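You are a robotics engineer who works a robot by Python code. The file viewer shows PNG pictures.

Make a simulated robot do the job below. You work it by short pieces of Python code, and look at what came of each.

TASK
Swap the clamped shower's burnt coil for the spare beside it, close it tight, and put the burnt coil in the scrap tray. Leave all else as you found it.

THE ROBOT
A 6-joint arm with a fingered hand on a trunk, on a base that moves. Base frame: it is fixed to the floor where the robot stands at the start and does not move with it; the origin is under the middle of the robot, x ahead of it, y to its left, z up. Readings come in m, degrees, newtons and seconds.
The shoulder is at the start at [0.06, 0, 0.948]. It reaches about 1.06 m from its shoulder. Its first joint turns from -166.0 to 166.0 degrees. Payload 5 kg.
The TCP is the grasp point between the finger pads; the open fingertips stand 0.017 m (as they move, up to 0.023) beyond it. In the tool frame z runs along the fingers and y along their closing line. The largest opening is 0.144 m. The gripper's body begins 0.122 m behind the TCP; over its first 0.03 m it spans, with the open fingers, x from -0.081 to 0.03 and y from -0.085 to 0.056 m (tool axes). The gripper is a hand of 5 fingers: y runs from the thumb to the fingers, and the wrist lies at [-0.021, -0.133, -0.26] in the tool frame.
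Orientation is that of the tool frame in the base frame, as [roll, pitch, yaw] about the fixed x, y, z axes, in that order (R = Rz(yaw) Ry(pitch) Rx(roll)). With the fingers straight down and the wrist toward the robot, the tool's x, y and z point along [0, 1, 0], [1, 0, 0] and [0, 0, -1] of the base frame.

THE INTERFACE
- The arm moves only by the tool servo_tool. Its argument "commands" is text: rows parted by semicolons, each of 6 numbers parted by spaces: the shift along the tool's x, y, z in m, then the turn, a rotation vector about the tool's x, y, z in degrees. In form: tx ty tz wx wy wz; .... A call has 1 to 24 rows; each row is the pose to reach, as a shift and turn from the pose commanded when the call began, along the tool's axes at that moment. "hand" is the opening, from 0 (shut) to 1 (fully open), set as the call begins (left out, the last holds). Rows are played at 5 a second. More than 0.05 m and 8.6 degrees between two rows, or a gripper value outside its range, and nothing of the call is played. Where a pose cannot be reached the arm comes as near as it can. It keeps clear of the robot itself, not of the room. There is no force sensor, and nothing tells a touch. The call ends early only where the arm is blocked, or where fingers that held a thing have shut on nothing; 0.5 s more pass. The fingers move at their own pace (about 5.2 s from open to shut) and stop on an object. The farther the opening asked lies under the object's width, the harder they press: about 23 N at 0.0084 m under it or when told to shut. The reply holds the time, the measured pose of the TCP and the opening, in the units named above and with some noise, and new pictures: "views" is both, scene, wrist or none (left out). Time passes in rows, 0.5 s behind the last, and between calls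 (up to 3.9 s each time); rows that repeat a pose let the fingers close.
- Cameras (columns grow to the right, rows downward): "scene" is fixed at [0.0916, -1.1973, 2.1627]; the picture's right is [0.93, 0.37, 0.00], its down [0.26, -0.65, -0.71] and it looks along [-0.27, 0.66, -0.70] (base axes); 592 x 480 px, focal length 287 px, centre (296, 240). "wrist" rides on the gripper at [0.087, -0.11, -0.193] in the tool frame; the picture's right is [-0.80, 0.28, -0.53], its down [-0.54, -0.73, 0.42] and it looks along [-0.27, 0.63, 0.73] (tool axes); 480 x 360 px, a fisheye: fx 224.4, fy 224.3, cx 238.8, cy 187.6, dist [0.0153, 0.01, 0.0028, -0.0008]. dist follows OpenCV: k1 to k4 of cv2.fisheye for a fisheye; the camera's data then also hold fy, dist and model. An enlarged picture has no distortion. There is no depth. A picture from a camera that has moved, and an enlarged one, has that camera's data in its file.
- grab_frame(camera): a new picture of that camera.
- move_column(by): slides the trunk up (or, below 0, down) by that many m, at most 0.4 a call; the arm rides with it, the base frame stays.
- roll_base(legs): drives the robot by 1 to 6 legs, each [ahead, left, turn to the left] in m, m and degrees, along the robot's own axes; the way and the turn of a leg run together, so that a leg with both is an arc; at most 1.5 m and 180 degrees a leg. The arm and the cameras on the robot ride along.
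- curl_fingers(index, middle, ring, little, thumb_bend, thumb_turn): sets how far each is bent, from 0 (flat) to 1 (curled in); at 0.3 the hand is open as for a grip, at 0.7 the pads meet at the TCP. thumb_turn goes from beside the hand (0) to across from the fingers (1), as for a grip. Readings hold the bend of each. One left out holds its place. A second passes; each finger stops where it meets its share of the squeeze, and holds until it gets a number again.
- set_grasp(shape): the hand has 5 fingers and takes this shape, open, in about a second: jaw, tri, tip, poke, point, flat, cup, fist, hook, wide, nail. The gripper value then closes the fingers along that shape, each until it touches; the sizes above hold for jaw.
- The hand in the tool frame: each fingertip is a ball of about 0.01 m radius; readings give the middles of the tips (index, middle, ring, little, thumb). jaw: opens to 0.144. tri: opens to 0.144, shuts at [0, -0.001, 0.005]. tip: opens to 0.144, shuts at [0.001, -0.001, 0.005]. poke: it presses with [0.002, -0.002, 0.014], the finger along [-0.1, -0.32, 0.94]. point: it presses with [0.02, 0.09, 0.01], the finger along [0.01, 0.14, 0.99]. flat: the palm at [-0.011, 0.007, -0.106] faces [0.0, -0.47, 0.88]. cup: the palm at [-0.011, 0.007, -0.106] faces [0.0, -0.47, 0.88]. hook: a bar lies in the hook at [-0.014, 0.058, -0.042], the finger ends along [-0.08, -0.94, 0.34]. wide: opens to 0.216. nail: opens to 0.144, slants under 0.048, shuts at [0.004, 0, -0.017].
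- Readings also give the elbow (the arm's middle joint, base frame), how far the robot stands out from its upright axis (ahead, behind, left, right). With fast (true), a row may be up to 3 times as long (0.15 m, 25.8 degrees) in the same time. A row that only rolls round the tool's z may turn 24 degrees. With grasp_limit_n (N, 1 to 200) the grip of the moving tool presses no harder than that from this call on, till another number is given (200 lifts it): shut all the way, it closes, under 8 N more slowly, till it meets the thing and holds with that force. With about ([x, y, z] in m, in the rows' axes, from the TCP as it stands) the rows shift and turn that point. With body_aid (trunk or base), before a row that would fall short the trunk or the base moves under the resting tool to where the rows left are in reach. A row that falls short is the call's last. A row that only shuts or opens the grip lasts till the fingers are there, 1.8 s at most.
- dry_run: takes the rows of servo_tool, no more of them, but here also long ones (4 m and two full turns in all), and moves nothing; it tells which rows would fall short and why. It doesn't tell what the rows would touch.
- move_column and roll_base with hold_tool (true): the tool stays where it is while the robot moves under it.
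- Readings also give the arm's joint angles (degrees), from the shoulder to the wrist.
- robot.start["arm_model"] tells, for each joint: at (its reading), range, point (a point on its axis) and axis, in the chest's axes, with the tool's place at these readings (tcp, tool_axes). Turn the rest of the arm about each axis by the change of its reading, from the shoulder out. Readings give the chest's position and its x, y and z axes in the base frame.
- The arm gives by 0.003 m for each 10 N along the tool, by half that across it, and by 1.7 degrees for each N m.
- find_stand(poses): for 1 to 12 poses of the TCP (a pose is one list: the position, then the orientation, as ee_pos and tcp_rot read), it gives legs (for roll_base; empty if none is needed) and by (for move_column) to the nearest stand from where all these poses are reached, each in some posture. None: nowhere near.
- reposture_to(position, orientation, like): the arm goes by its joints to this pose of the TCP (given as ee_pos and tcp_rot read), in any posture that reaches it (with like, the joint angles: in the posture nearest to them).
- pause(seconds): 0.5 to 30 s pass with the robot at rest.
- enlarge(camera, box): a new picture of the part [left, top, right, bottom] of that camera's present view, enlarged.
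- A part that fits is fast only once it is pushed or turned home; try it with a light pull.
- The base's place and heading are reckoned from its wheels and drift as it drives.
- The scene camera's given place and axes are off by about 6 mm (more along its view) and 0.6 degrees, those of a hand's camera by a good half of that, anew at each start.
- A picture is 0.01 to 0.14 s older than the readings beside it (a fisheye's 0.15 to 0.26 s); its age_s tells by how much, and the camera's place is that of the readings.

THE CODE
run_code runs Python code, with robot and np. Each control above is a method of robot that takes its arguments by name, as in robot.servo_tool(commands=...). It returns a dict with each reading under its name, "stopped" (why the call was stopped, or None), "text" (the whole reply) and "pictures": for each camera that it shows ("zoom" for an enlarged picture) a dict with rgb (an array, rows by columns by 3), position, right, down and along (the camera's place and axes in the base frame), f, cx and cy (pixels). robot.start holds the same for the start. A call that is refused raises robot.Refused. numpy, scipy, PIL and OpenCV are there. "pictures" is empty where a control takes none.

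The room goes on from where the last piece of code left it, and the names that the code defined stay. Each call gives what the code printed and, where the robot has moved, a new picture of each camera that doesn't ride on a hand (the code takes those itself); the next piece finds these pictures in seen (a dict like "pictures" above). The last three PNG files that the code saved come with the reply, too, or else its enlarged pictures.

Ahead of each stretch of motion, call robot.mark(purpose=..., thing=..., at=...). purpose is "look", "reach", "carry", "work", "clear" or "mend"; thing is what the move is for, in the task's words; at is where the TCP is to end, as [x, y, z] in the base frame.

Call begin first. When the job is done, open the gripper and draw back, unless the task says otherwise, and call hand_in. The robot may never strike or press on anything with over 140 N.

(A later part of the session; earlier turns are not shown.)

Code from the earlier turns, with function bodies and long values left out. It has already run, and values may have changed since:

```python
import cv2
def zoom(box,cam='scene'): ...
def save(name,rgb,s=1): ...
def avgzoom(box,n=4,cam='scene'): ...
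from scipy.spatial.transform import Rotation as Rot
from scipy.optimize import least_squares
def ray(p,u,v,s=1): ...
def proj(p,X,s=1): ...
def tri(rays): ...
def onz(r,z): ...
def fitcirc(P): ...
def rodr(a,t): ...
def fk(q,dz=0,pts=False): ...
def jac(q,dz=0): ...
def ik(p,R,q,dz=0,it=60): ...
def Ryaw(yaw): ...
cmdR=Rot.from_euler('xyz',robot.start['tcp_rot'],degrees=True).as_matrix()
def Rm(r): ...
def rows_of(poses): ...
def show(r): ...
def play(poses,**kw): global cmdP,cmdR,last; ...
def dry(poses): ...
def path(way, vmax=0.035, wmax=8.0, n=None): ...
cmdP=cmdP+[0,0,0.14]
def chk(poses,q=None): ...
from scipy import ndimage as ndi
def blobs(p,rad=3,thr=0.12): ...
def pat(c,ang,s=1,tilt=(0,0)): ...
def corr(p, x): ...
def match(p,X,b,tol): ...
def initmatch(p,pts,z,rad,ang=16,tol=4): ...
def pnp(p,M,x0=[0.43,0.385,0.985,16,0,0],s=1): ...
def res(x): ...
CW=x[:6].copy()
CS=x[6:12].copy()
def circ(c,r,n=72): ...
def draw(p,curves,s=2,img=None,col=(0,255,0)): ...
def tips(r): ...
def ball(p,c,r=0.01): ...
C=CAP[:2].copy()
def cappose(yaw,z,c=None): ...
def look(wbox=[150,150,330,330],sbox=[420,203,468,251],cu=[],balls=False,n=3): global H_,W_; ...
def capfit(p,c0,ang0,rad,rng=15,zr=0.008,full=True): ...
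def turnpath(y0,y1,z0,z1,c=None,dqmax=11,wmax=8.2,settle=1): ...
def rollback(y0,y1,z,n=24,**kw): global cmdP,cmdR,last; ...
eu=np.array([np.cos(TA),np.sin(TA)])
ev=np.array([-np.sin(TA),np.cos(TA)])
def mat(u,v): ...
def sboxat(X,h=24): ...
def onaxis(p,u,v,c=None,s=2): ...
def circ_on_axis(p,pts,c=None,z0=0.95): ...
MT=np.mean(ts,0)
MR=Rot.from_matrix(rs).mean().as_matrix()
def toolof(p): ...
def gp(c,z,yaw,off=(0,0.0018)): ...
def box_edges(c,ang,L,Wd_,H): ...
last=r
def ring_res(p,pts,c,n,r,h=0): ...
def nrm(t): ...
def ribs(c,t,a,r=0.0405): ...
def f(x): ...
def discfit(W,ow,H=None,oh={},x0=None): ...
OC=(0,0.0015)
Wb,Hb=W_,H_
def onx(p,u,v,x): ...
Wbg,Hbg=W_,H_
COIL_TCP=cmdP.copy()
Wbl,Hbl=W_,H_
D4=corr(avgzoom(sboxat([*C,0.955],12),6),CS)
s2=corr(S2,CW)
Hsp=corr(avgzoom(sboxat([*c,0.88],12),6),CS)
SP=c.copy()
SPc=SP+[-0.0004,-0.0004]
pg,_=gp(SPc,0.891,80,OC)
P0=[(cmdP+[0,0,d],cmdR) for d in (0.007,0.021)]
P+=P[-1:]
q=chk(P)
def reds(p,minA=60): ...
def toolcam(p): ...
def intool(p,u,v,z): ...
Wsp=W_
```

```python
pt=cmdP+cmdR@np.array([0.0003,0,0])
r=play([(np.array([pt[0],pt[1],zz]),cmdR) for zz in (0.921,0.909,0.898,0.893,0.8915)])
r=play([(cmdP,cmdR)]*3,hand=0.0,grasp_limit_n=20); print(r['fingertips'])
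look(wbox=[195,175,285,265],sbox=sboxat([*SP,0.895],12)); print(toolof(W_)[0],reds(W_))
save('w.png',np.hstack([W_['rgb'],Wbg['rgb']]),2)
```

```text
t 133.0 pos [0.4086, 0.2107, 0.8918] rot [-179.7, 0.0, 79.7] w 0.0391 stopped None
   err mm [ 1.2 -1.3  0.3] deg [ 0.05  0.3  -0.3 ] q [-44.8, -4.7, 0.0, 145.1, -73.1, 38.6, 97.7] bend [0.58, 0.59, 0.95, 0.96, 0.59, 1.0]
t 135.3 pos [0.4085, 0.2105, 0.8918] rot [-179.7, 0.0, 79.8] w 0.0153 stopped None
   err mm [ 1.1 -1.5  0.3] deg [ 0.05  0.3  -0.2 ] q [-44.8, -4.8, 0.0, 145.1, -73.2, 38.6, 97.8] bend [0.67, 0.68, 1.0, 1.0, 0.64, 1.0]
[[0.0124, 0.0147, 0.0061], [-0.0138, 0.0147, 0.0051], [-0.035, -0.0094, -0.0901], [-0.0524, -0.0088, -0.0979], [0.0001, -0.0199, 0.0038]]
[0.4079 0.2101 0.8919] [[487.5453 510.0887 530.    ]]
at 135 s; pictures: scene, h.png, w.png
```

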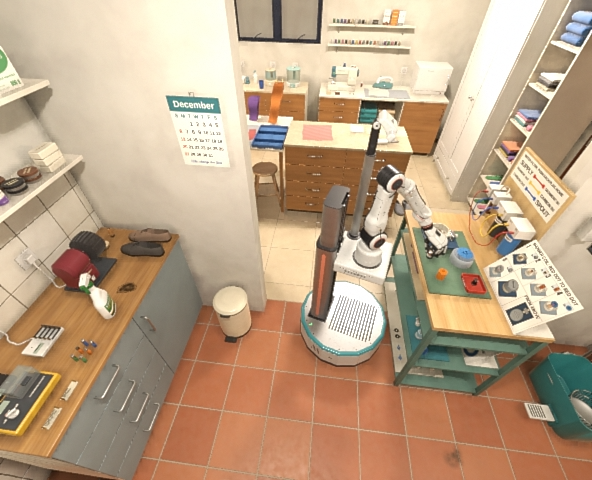

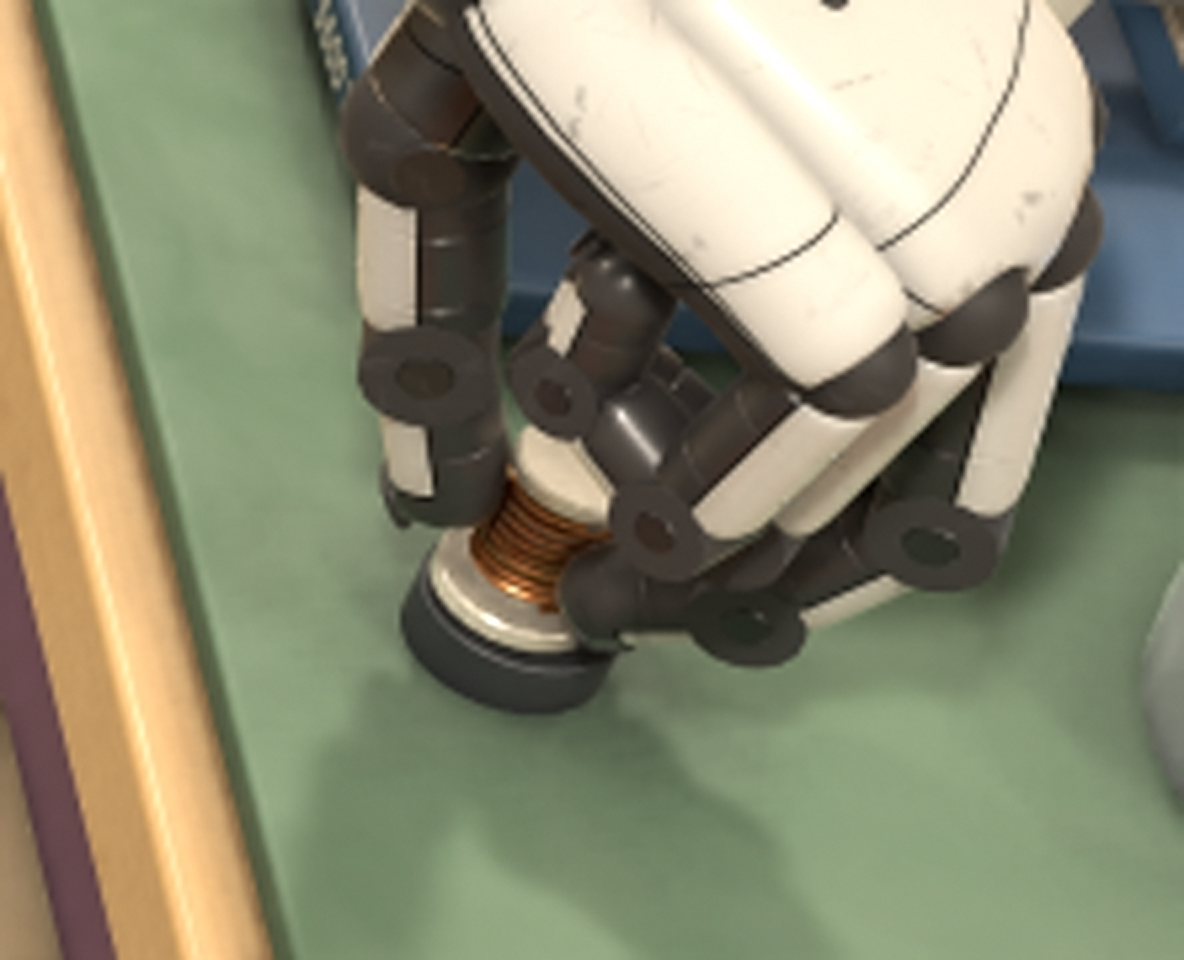

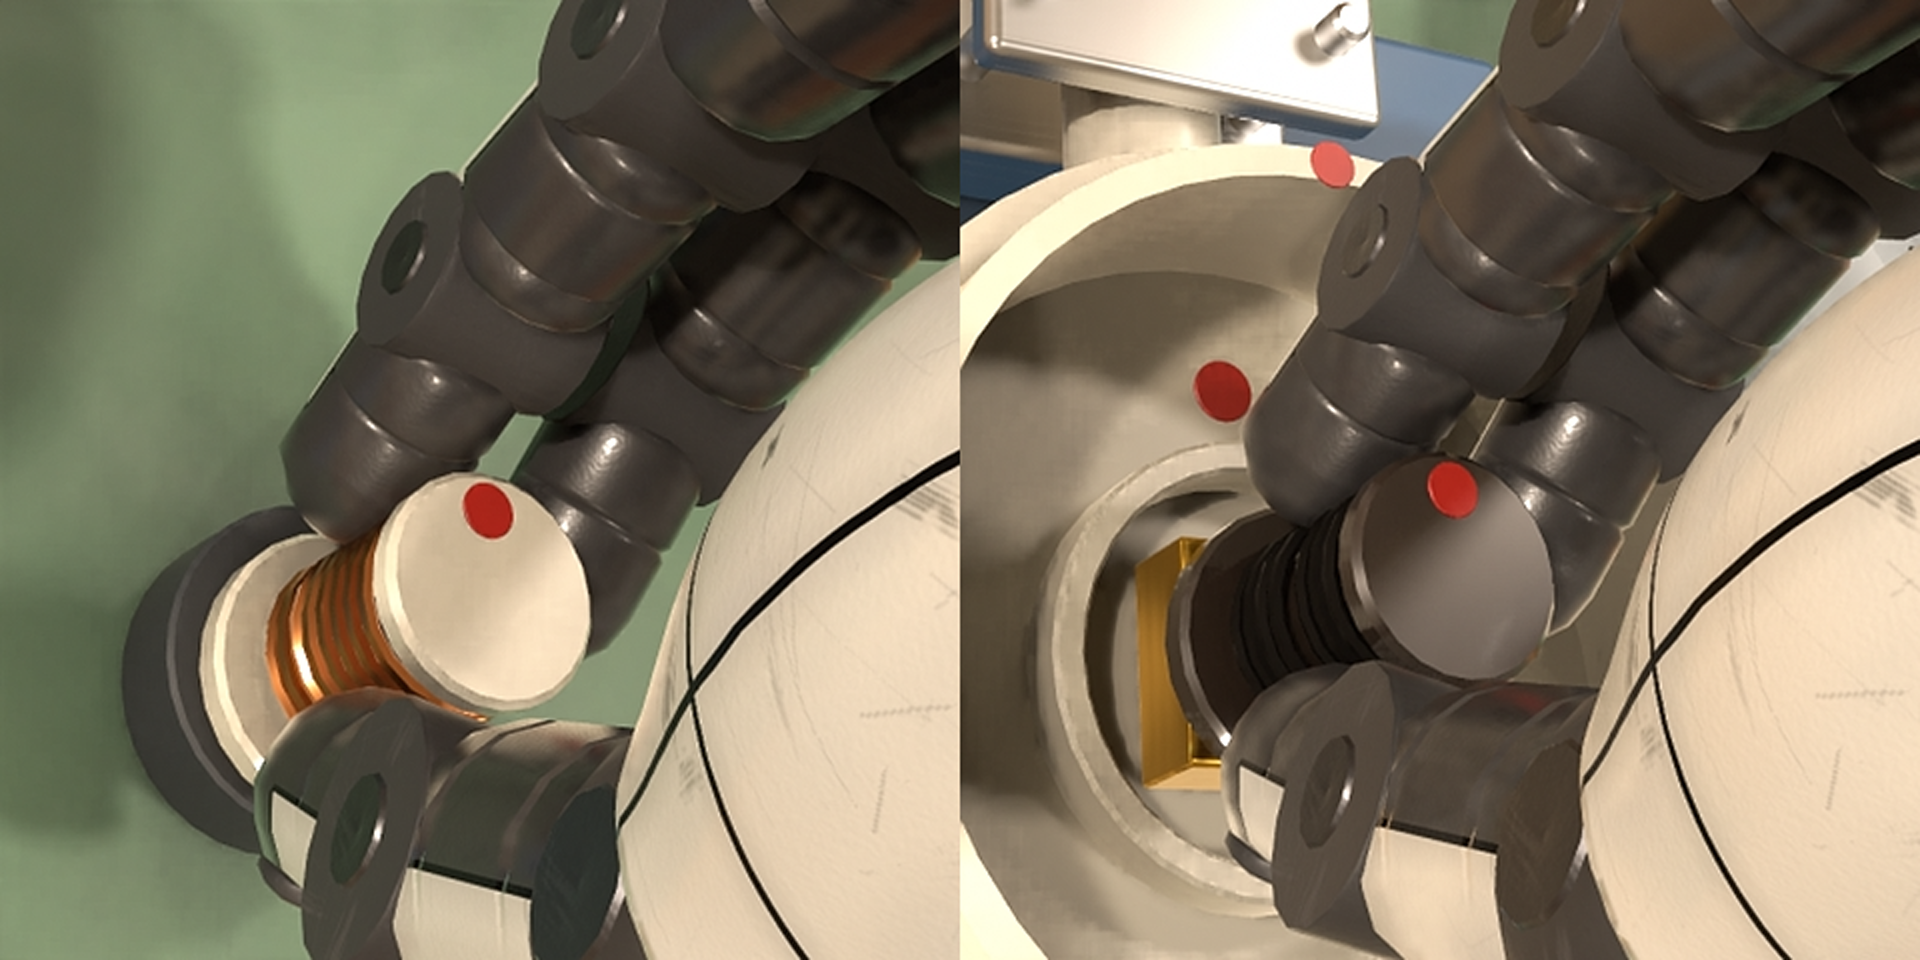

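```python
robot.mark(purpose='carry',thing='spare coil',at=list(COIL_TCP))
r=play([(cmdP+[0,0,d],cmdR) for d in (0.002,0.006,0.012,0.021,0.032,0.042,0.048,0.048)]); print(r['fingertips'])
look(wbox=[207,205,257,255],sbox=sboxat([*SP,0.925],12),n=5); print(toolof(W_)[0],reds(W_))
save('h.png',H_['rgb'][140:340,170:420],4)
```

```text
t 137.2 pos [0.4093, 0.2121, 0.9393] rot [-179.7, 0.0, 79.7] w 0.0141 stopped None
   err mm [ 1.9  0.1 -0.2] deg [ 0.05  0.3  -0.3 ] q [-44.9, -11.4, 0.0, 142.8, -64.1, 44.2, 83.3] bend [0.67, 0.68, 1.0, 1.0, 0.65, 1.0]
[[0.0124, 0.0147, 0.0061], [-0.013, 0.0133, 0.0047], [-0.0351, -0.0062, -0.0931], [-0.0531, -0.0071, -0.1003], [0.0001, -0.0199, 0.0038]]
[0.4096 0.211  0.9393] [[ 619.9529  380.1006 1327.    ]]
at 137 s; pictures: scene, w.png, h.png
```

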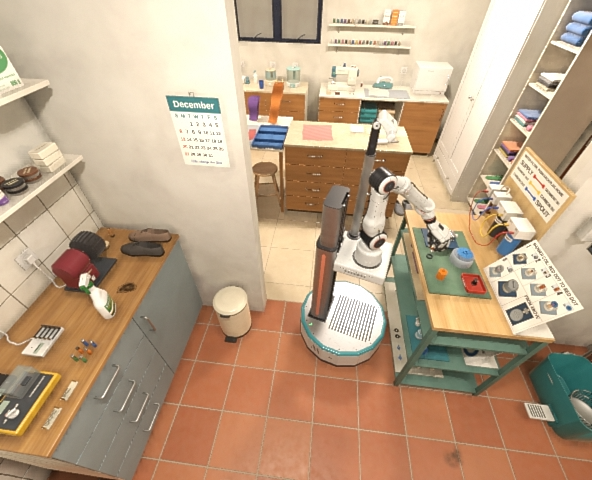

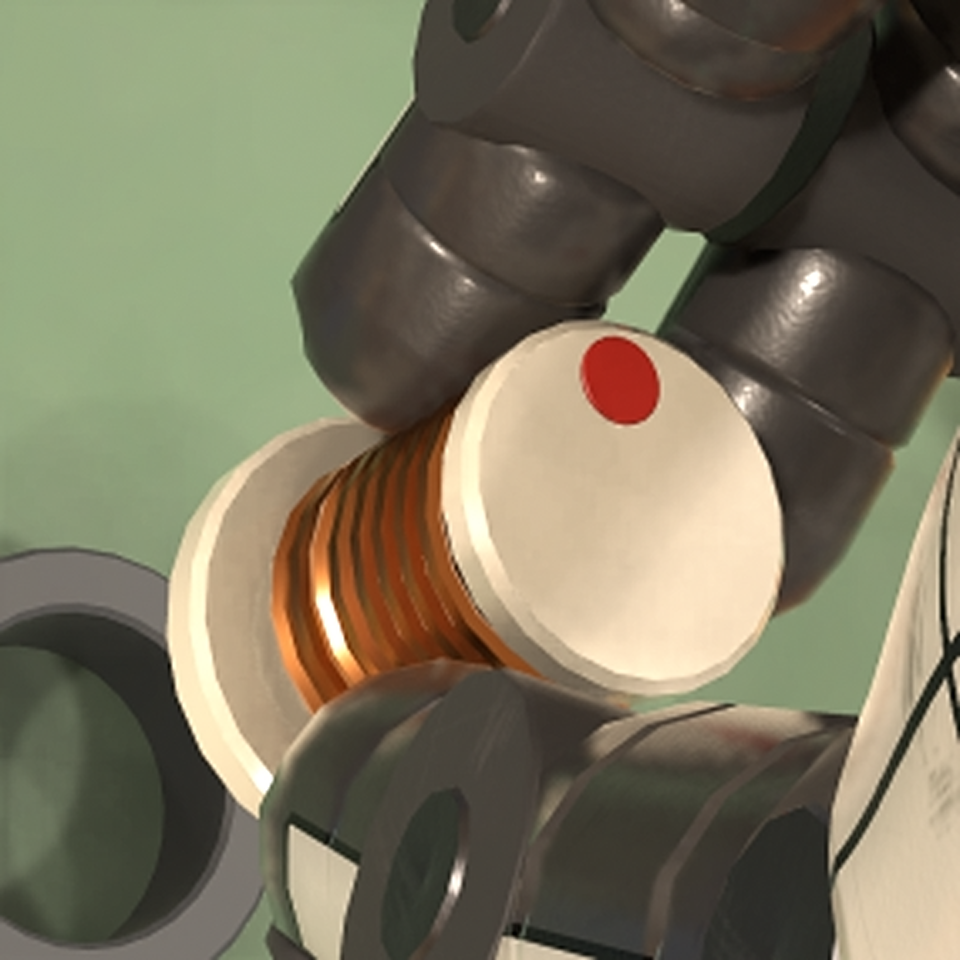

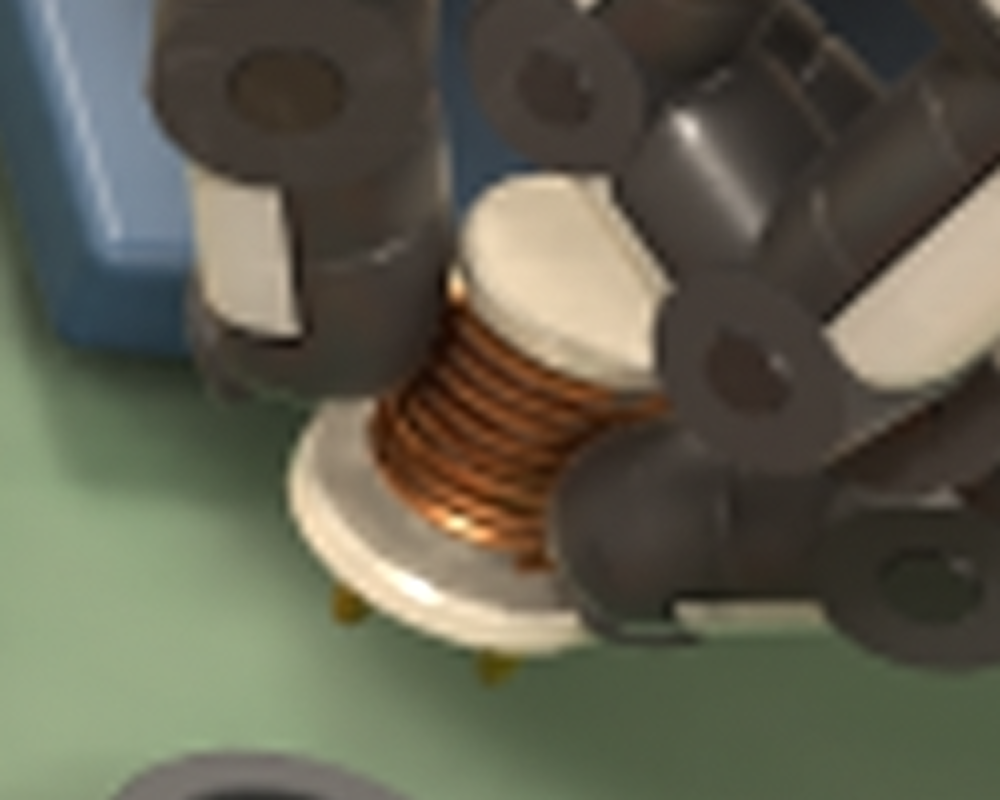

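```python
from scipy.spatial import ConvexHull
from scipy.interpolate import splprep,splev
def edges(p,poly,w=3,step=4,ch=None):
    im=p['rgb'].astype(float); P=(np.array(poly,float)+0.5)/2-0.5
    tck,_=splprep(P.T,s=0,k=min(3,len(P)-1)); L=np.linalg.norm(np.diff(P,axis=0),axis=1).sum()
    u=np.linspace(0,1,max(4,int(L/step))); Q=np.array(splev(u,tck)).T; T=np.array(splev(u,tck,der=1)).T; T/=np.linalg.norm(T,axis=1)[:,None]; N=np.c_[-T[:,1],T[:,0]]
    s=np.arange(-w-1,w+1.01,0.1); out=[]
    for q,n,t in zip(Q,N,T):
        pr=0
        for o in (-1,0,1):
            X=q+o*t+s[:,None]*n; pr=pr+np.stack([ndi.map_coordinates(im[...,c],[X[:,1],X[:,0]],order=1) for c in range(3)],1)
        g=ndi.gaussian_filter1d(pr,7,axis=0,order=1,mode='nearest'); g=np.linalg.norm(g,axis=1) if ch is None else np.abs(g@ch)
        i=10+np.argmax(g[10:-10])
        if 10<i<len(s)-11: out.append(q+s[i]*n)
    return np.array(out)
def hulldist(p,X,pts):
    eq=ConvexHull(proj(p,X)).equations; return (pts@eq[:,:2].T+eq[:,2]).max(1)
def Rof(x): return Rot.from_rotvec([x[3],x[4],0],degrees=True)*Rot.from_euler('z',x[5],degrees=True)
def body(x,pts): return np.array(x[:3])+Rof(x).apply(pts)
def rings(lst): return np.vstack([circ([0,0,h],r,96)[:-1] for r,h in lst])
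def ctop(m): return rings([(m[0]-0.001,0),(m[0],-0.001),(m[0],-0.003)])
def cbot(m): return rings([(m[1]-0.001,-m[2]+0.004),(m[1],-m[2]+0.003),(m[1],-m[2])])
def cdot(m): return np.array([[m[3],0,0.0003]])
def crop(pts,x0,y0,s=4): return [(((u+0.5)/s+x0)*2-0.5,((v+0.5)/s+y0)*2-0.5) for u,v in pts]
UP=[(Wsp,edges(Wsp,[(400,361),(435,335),(480,324),(530,344),(565,388),(575,440),(557,500),(510,535)]),edges(Wsp,[(375,366),(335,365),(290,387),(255,430),(245,485),(262,545),(310,597),(370,615),(425,599)]),(485,357.7)),
    (s2,edges(s2,[(381,365),(395,312),(440,272),(515,251),(600,271),(660,321),(679,380),(664,436)],4),edges(s2,[(370,402),(325,445),(303,510),(320,580),(385,645),(490,670),(590,645),(650,580),(660,515)],4),(482.5,420)),
    (Hsp,edges(Hsp,crop([(378,335),(400,288),(450,264),(520,263),(600,296),(650,350),(660,400),(635,450)],180,130),2,2),edges(Hsp,crop([(300,467),(250,498),(226,555),(260,635),(340,700),(440,728),(530,708),(580,655)],180,130),2,2),crop([(611,359)],180,130)[0])]
def cres(p,x,m,et,eb,dot):
    r=[]
    if et is not None: r.append(hulldist(p,body(x,ctop(m)),et))
    if eb is not None: r.append(hulldist(p,body(x,cbot(m)),eb))
    if dot is not None: r.append(2*(proj(p,body(x,cdot(m)),2)[0]-dot))
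    return np.concatenate(r)
def f(y):
    xx=[*y[:3],0,0,y[3]]; m=y[4:8]; sh=y[8:].reshape(2,3); r=[sh.ravel()/0.001]
    for i,(p,et,eb,dot) in enumerate(UP):
        q=dict(p); 
        if i<2: q['position']=p['position']+sh[i]
        r.append(cres(q,xx,m,et,eb,dot)/0.4)
    return np.concatenate(r)
o=least_squares(f,[*SP,0.8965,16,0.0125,0.017,0.036,0.008,0,0,0,0,0,0],x_scale=[1e-3]*3+[1]+[1e-3]*10,loss='soft_l1'); print(o.x,np.sqrt(np.mean(o.fun**2))*0.4)
CM=o.x[4:8].copy()
Wl,Hl=W_,H_
TOPP=[(458,400),(500,358),(550,327),(600,321),(660,338),(730,392),(772,465),(784,545),(768,625),(715,680),(650,695)]
BOTP=[(350,421),(300,426),(250,458),(200,510),(172,570),(169,640),(187,720),(220,780),(250,813)]
ew=(edges(Wl,TOPP,4),edges(Wl,BOTP,4),(620,380.1))
eh=(edges(Hl,crop([(462,245),(478,205),(520,179),(575,175)],170,140),2,2),edges(Hl,crop([(318,418),(296,455),(291,500),(320,555),(380,607),(450,640),(520,652),(575,644)],170,140),2,2,ch=np.array([1,-0.5,0.5])),None)
def f(y):
    q=dict(Hl); q['position']=Hl['position']+y[6:9]
    return np.concatenate([cres(Wl,y,CM,*ew)/0.4,cres(q,y,CM,*eh)/0.4,y[6:9]/0.001])
o=least_squares(f,[*SP,0.945,0,4,16,0,0,0],x_scale=[1e-3]*3+[1]*3+[1e-3]*3,loss='soft_l1'); print(o.x,np.sqrt(np.mean(o.fun**2))*0.4)
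xl=o.x.copy(); tp,Rt=toolof(Wl); print('top in tool',Rt.T@(xl[:3]-tp),'axis in tool',Rt.T@Rof(xl).apply([0,0,-1]))
# socket features from the scene view, on the shower's middle line
def online(p,u,v):
    o_,d=ray(p,u,v,2); t=((C-o_[:2])@ev)/(d[:2]@ev); return o_+t*d
FD=online(Hb,694.9,662.0); RD=online(Hb,845.5,558.9); print(FD,(FD[:2]-C)@eu,RD,(RD[:2]-C)@eu,online(Hb,637.9,469.9))
hs=crop([(381,423),(476,351),(520,473)],150,200); h0=online(D4,*hs[0]); print(h0)
for u,v in hs+crop([(299,311),(559,331),(621,507),(356,489)],150,200):
    X=onz(ray(D4,u,v,2),0.9235); print(((X[:2]-C)@eu).round(4),((X[:2]-C)@ev).round(4))
```

```text
[ 0.4094  0.2116  0.8971 15.8887  0.0125  0.016   0.0354  0.0081 -0.0034  0.0013  0.0001  0.0003 -0.0003  0.0007] 0.8673193210364073
[ 0.4106  0.2106  0.9449 -0.0758  1.9266 17.2201  0.002  -0.0005 -0.0019] 0.8686237780264897
top in tool [-0.0002  0.001  -0.0056] axis in tool [-0.0082 -0.0293  0.9995]
[0.467  0.3998 0.9118] 0.036152268799694576 [0.4843 0.4047 0.9417] 0.054098061226070165 [0.4399 0.3922 0.96  ]
[0.426  0.3883 0.9206]
-0.0082 -0.0034
0.0037 0.0088
0.0038 -0.0092
-0.0125 0.0126
0.0127 0.0129
0.0126 -0.013
-0.0129 -0.0136
at 137 s; pictures: none, as the robot has not moved
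```

```python
def vis(p,x,m,et,eb,size=620):
    uv=proj(p,body(x,np.vstack([ctop(m),cbot(m)]))); c=(uv.min(0)+uv.max(0))/2; h=(uv.max(0)-uv.min(0)).max()*0.6; s=size/(2*h)
    A=np.array([[s,0,-(c[0]-h)*s],[0,s,-(c[1]-h)*s]]); img=cv2.warpAffine(p['rgb'],A,(size,size),flags=cv2.INTER_CUBIC)
    T=lambda q:q@A[:,:2].T+A[:,2]
    for X in (ctop(m),cbot(m)):
        q=proj(p,body(x,X)); q=q[ConvexHull(q).vertices]; cv2.polylines(img,[(T(q)*16).round().astype(np.int32)],True,(0,255,0),1,cv2.LINE_AA,4)
    for a,b in HOLES:
        q=proj(p,body(x,[[a,b,-m[2]],[a,b,-m[2]-0.010]])); cv2.polylines(img,[(T(q)*16).round().astype(np.int32)],False,(0,255,255),1,cv2.LINE_AA,4)
    for e in (et,eb):
        if e is not None:
            for q in T(e): cv2.circle(img,(int(round(q[0])),int(round(q[1]))),2,(0,0,255),-1)
    return img
HOLES=[(-0.008,-0.0032),(0.0039,0.009),(0.0039,-0.009)]
ims=[]
for (p,et,eb,dot) in UP:
    o=least_squares(lambda y:cres(p,[*y[:3],0,0,y[3]],CM,et,eb,dot),[*SP,0.897,16],x_scale=[1e-3]*3+[1],loss='soft_l1',f_scale=0.3); print(o.x,np.sqrt(np.mean(o.fun**2)))
    ims.append(vis(p,[*o.x[:3],0,0,o.x[3]],CM,et,eb))
save('a.png',np.hstack(ims)); q=dict(Hl); q['position']=Hl['position']+xl[6:9]
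save('b.png',np.hstack([vis(Wl,xl,CM,*ew[:2]),vis(q,xl,CM,*eh[:2])]))
```

```text
[ 0.4127  0.2102  0.897  16.4843] 0.5948847151165195
[ 0.4091  0.2119  0.8963 15.7404] 1.1519960266342615
[ 0.4092  0.2106  0.8979 13.9086] 0.6622289558881981
at 137 s; pictures: a.png, b.png
```

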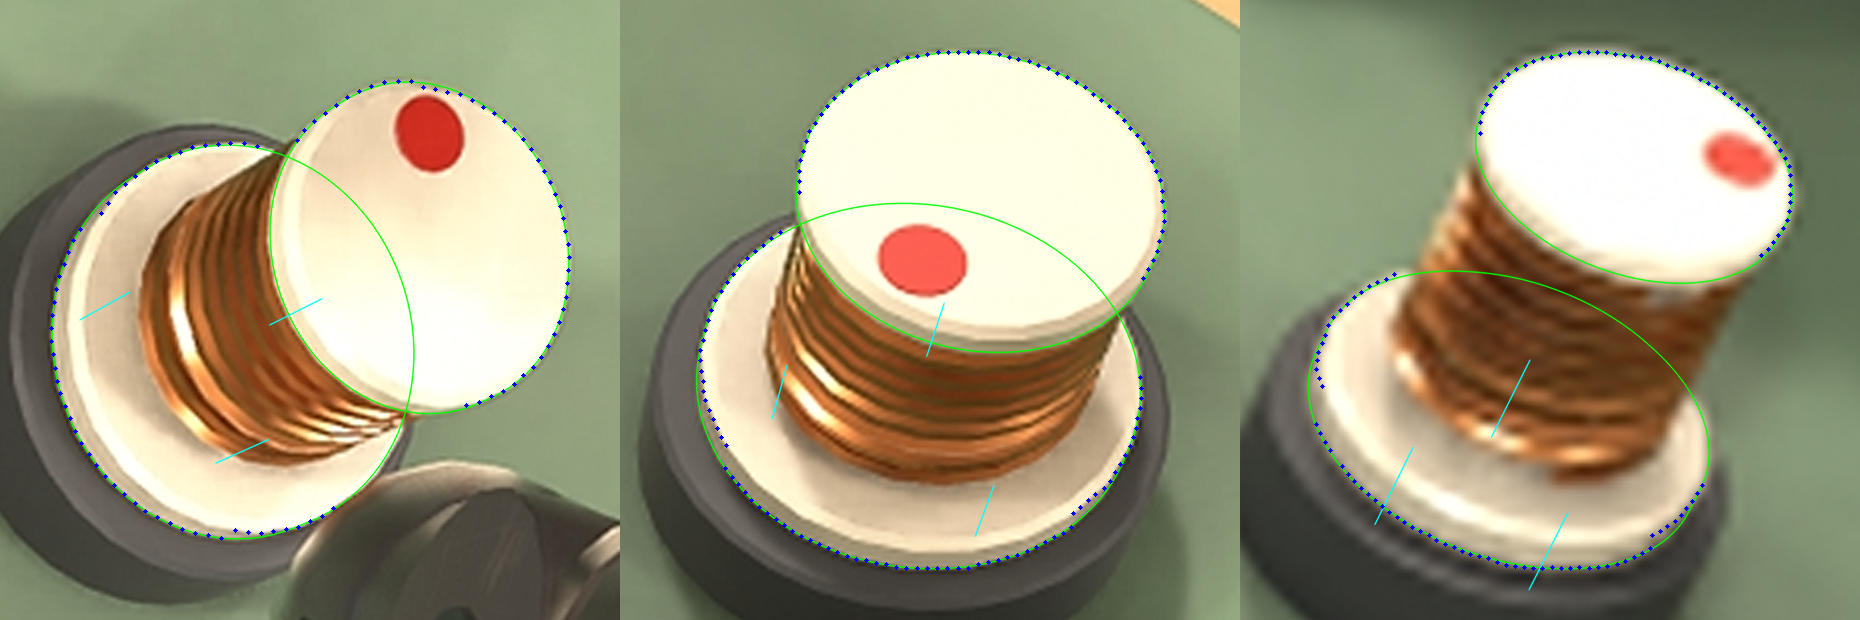

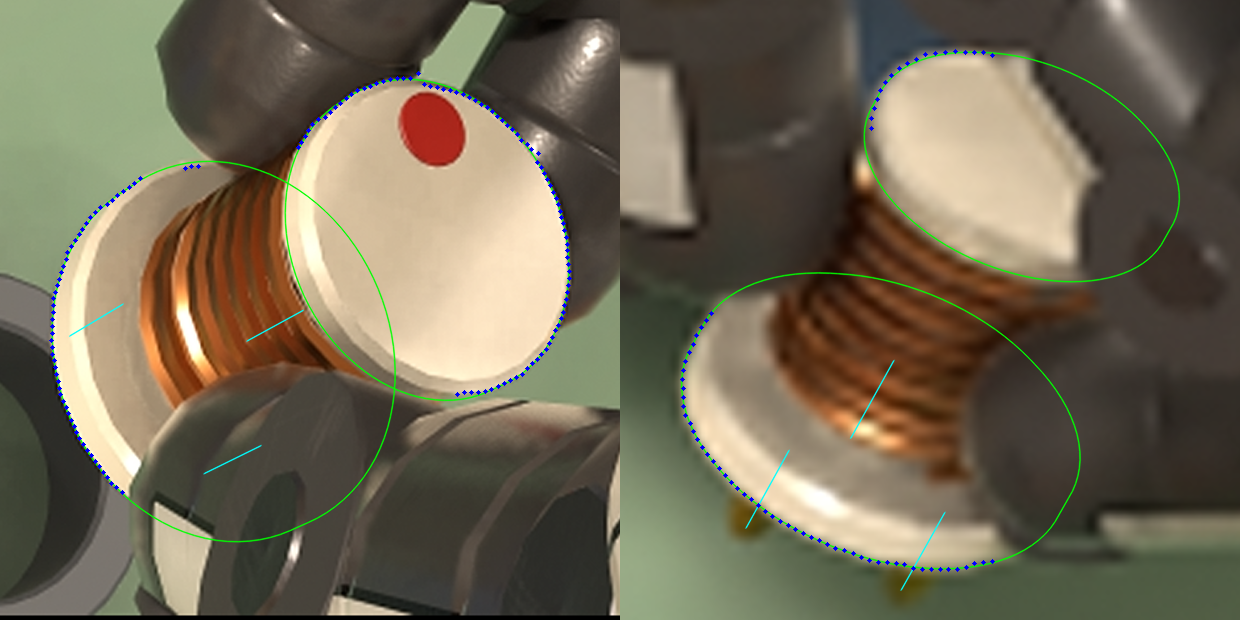

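```python
tp,Rt=toolof(Wl); Rt=Rot.from_matrix([Rt,Rm(last)]).mean().as_matrix()
tp_,Rt_=toolof(Wl); CT=(Rt_.T@(xl[:3]-tp_),Rt_.T@Rof(xl).as_matrix())
Rtar=Rot.from_euler('z',15.7,degrees=True).as_matrix()@CT[1].T; ZC=0.9595
ptar=np.array([*C,ZC])-Rtar@CT[0]; print(ptar,Rot.from_matrix(Rtar).as_euler('xyz',degrees=True))
def blend(P,Rend,n):
    R0_=cmdR; dv=Rot.from_matrix(Rend@R0_.T).as_rotvec()
    return [(p,Rot.from_rotvec(dv*min(1,(i+1)/n)).as_matrix()@R0_) for i,(p,_) in enumerate(P)]
P=path([(*cmdP,80),(0.41,0.235,0.985,80),(0.423,0.33,1.015,80),(ptar[0],ptar[1],1.0,80),(ptar[0],ptar[1],0.985,80)],vmax=0.02)
P+=[(ptar+[0,0,d],None) for d in (0.026,0.021,0.018,0.017,0.017)]
P=blend(P,Rtar,9); chk(P); print([p.round(3) for p,_ in P])
robot.mark(purpose='carry',thing='spare coil',at=list(ptar))
r=play(P); print(r['fingertips'])
def lookcoil():
    global Wn,Wf,Hn
    Wn=corr(avgzoom([207,205,257,255],4,cam='wrist'),CW); Wf=corr(avgzoom([190,185,280,275],4,cam='wrist'),CW); Hn=corr(avgzoom(sboxat([*C,0.955],12),6),CS)
    save('w.png',np.hstack([Wn['rgb'],Wf['rgb']]),2); save('h.png',Hn['rgb'][170:370,170:420],4); print(reds(Wn),reds(Wf),toolof(Wf)[0])
lookcoil()
```

```text
[0.4314 0.3905 0.9539] [178.3218  -0.4706  78.4   ]
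n 18 err 0.0 minsv 0.085 maxdq 3.3 q [-60.  10.   0. 115. -65.  61.  85.]
[array([0.408, 0.215, 0.95 ]), array([0.408, 0.222, 0.968]), array([0.41 , 0.233, 0.984]), array([0.412, 0.25 , 0.994]), array([0.414, 0.267, 1.002]), array([0.417, 0.285, 1.008]), array([0.419, 0.304, 1.013]), array([0.422, 0.323, 1.015]), array([0.425, 0.343, 1.014]), array([0.427, 0.362, 1.012]), array([0.43 , 0.381, 1.008]), array([0.431, 0.39 , 0.994]), array([0.431, 0.39 , 0.985]), array([0.431, 0.39 , 0.98 ]), array([0.431, 0.39 , 0.975]), array([0.431, 0.39 , 0.972]), array([0.431, 0.39 , 0.971]), array([0.431, 0.39 , 0.971])]
t 140.8 pos [0.4332, 0.3909, 0.9711] rot [178.7, -0.6, 78.8] w 0.0124 stopped None
   err mm [1.8 0.4 0.2] deg [0.2  0.35 0.4 ] q [-59.6, 9.4, 0.0, 115.5, -64.3, 60.2, 84.8] bend [0.67, 0.68, 1.0, 1.0, 0.65, 1.0]
[[0.0132, 0.0146, 0.0068], [-0.013, 0.0133, 0.0047], [-0.0351, -0.0062, -0.0931], [-0.0531, -0.0071, -0.1003], [0.0001, -0.0199, 0.0038]]
[[ 322.9672    5.9015  137.    ]
 [ 618.2795  375.9738 1315.    ]] [[349.1095 149.7071 338.    ]
 [253.     364.3454 608.    ]
 [537.4428 398.1686 507.    ]] [0.4339 0.3895 0.971 ]
at 141 s; pictures: scene, w.png, h.png
```

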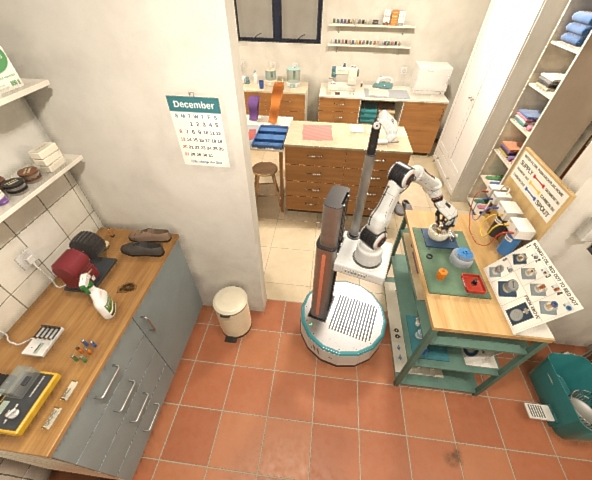

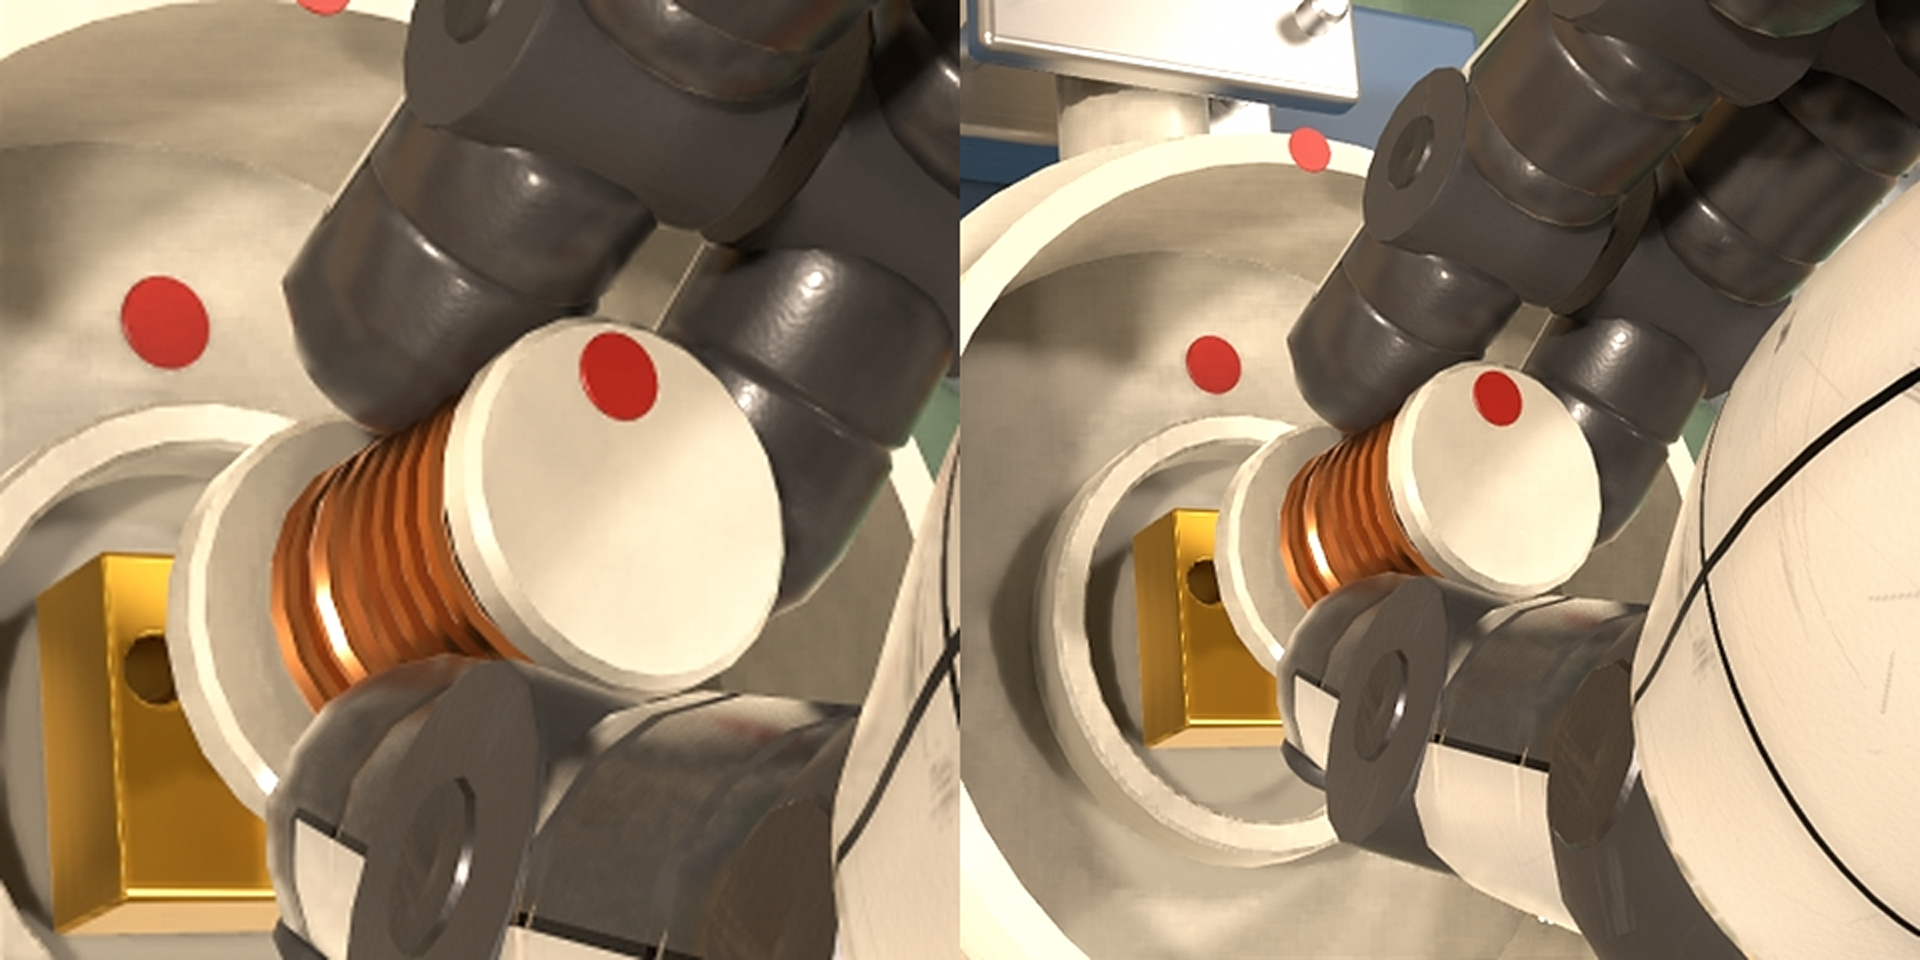

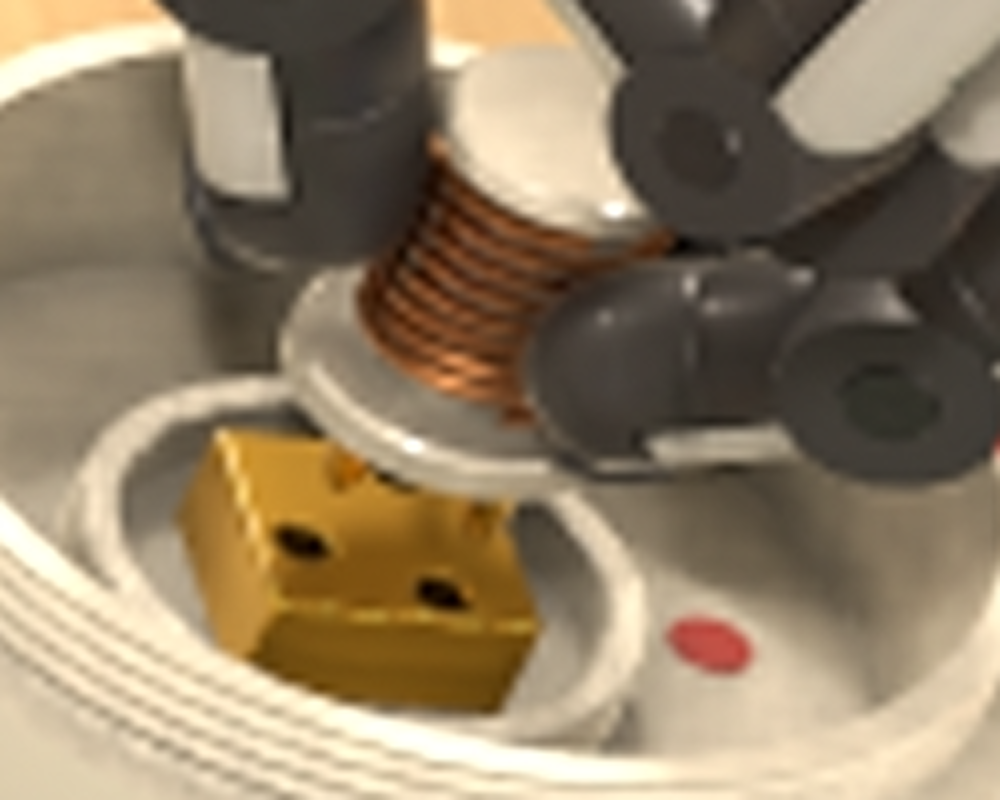

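```python
def B(u,v,z): return np.array([*(C+u*eu+v*ev),z])
ZS=0.9235
FE={'fd':FD,'rd':RD,'c1':B(0.0128,0.013,ZS-0.0003),'c2':B(-0.0128,0.013,0.9115),'c3':B(0.0128,0.013,0.9115),'h':B(0.0038,0.009,ZS),'bd':B(0.008,0,0.9599)}
def mv(p,y):
    q=dict(p); R=Rot.from_rotvec(y[3:6],degrees=True); c0=np.array([*C,0.95])
    q['position']=c0+R.apply(p['position']-c0)+y[:3]
    for k in ('right','down','along'): q[k]=R.apply(p[k])
    return q
def fres(p,ob): return np.concatenate([(proj(p,FE[k],2)[0]-v)/(1 if k in('fd','rd','bd') else 2.5) for k,v in ob.items()])
def pri(y): return np.r_[y[:3]/0.0012,y[3:6]/0.2]
for p,ob,bd in ((Wbg,dict(fd=(262.2,391),rd=(372,164.7),c1=(219,538),c2=(183,786),c3=(176,568)),(492.2,489.7)),(Wb,dict(fd=(315.6,280.4),rd=(406.9,87.2),c1=(269,417),c2=(237,635),c3=(233,440)),(495.7,383.7)),(Wbl,dict(fd=(247.8,342.6),rd=(347.1,132.9),c1=(201,486),c2=(167,719),c3=(162,512),h=(234,558)),None)):
    o=least_squares(lambda y:np.r_[fres(mv(p,y),ob),pri(y)],np.zeros(6),x_scale=[1e-3]*3+[1]*3); print(o.x,o.fun.round(1))
    if bd: print('  seated dot off',onz(ray(mv(p,o.x),*bd,2),0.9599)-FE['bd'])
def coilfit(ob,eh,x0,dot=None):
    rd=reds(Wn); dot=rd[np.argmin(np.linalg.norm(rd[:,:2]-[619,378],axis=1)),:2]; sh=dot-[620,380.1]
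    ew=(edges(Wn,np.array(TOPP)+sh,3),edges(Wn,np.array(BOTP)+sh*0.5,3),dot)
    f=lambda y:np.r_[cres(mv(Wn,y[6:]),y,CM,*ew)/1.5,cres(Hn,y,CM,*eh)/1.0,fres(mv(Wf,y[6:]),ob),pri(y[6:])]
    o=least_squares(f,[*x0,0,0,0,0,0,0],x_scale=([1e-3]*3+[1]*3)*2,loss='soft_l1'); y=o.x
    print('coil',y[:6],'cam',y[6:]); pins=body(y,[[0,0,-CM[2]-0.0105]])[0]; print('pin tips off (mm)',((pins-[*C,ZS])*1000).round(2),'top off',((y[:3]-[*C,ZC])*1000).round(2))
    save('b.png',np.hstack([vis(mv(Wn,y[6:]),y,CM,*ew[:2]),vis(Hn,y,CM,*eh[:2])])); return y
eh=(None,edges(Hn,crop([(335,267),(300,292),(281,340),(292,388),(330,432),(385,470),(445,492),(500,499)],170,170),1.5,2,ch=np.array([0,0,1.])),None)
y=coilfit(dict(fd=(253,364.3),rd=(349.1,149.7),c1=(1174-960,510),c2=(1143-960,747),c3=(1132-960,538)),eh,[*C,0.976,0,0,15.7])
for (a,b),px in zip([HOLES[0],HOLES[2]],crop([(343,478),(478,526)],170,170)):
    X=body(y,[[a,b,-CM[2]-0.009]])[0]; print(onz(ray(Hn,*px,2),X[2])-B(a,b,X[2]))
```

```text
[-0.0006  0.0019 -0.0008  0.081  -0.0635 -0.1235] [ 0.3 -0.1  0.2  0.3 -0.1 -0.1 -0.6  0.6 -0.9 -0.8 -0.5  1.6 -0.7  0.4 -0.3 -0.6]
  seated dot off [ 0.0002 -0.      0.    ]
[ 0.0009  0.0009  0.0008  0.0284 -0.1083 -0.1299] [ 0.7 -0.3  0.1 -0.  -0.4  0.2 -1.1  0.4 -0.4 -0.2  0.7  0.8  0.7  0.1 -0.5 -0.6]
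  seated dot off [ 0.0003 -0.0002  0.    ]
[-0.0011  0.0014 -0.0027  0.0939 -0.0739 -0.144 ] [ 0.1 -0.4  0.1  1.1 -0.1 -0.5 -0.7 -0.3 -0.4 -1.   0.   0.4 -0.9  1.2 -2.2  0.5 -0.4 -0.7]
coil [ 0.433   0.3911  0.9765  0.9413  0.2081 17.6809] cam [-0.0019  0.0024  0.0003  0.1197 -0.5213 -0.0742]
pin tips off (mm) [0.7  1.78 7.12] top off [ 0.86  1.03 17.01]
[0.0009 0.0005 0.    ]
[0.0006 0.0007 0.    ]
at 141 s; pictures: b.png
```

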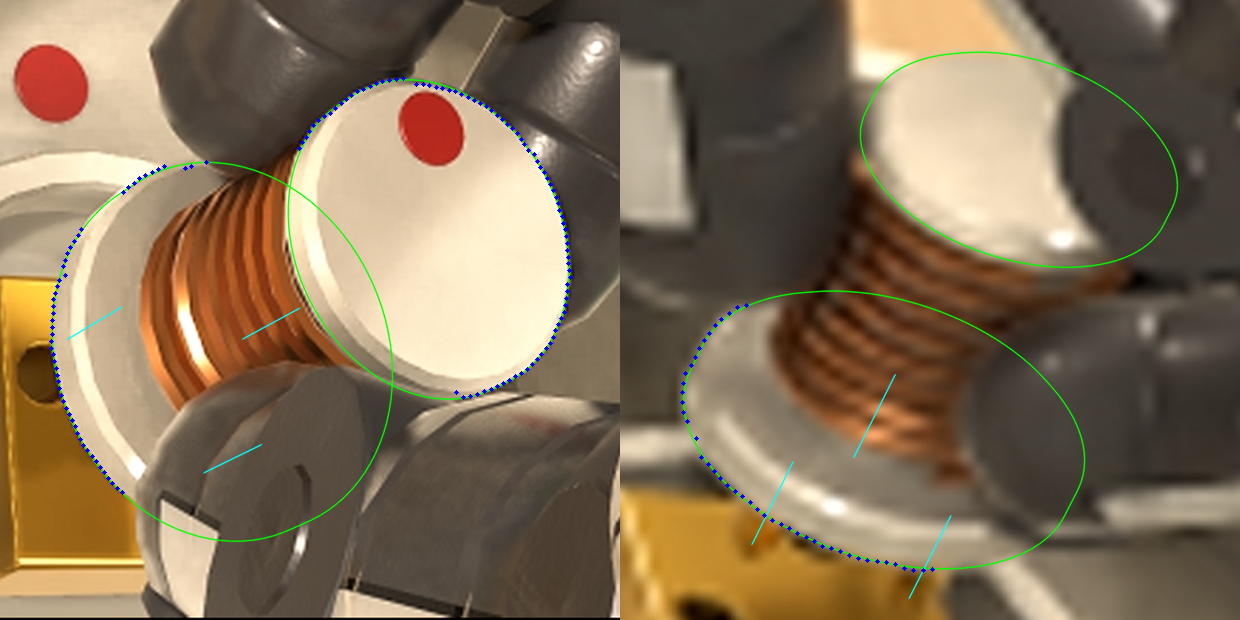

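```python
def adjust(piv,dp,dr):
    R=Rot.from_rotvec(dr,degrees=True); return piv+R.apply(cmdP-piv)+dp,R.as_matrix()@cmdR
piv=body(y,[[0,0,-0.045]])[0]
p1,R1=adjust(piv,np.array([-0.0006,-0.0015,0]),[-0.6,0,-1.2])
r=play([(p1-[0,0,d],R1) for d in (0.002,0.0045,0.006,0.006)])
lookcoil()
```

```text
t 142.1 pos [0.4308, 0.3891, 0.9653] rot [178.4, -0.2, 77.2] w 0.0127 stopped None
   err mm [ 0.1 -0.3  0.4] deg [ 0.35  0.13 -0.  ] q [-60.1, 10.3, 0.0, 115.3, -65.1, 61.6, 86.3] bend [0.67, 0.68, 1.0, 1.0, 0.65, 1.0]
[[ 618.2884  375.9444 1314.    ]] [[355.2055 111.0481 343.    ]
 [258.3185 331.8193 617.    ]
 [537.4428 398.1686 507.    ]] [0.4324 0.3893 0.9652]
at 142 s; pictures: scene, w.png, h.png
```

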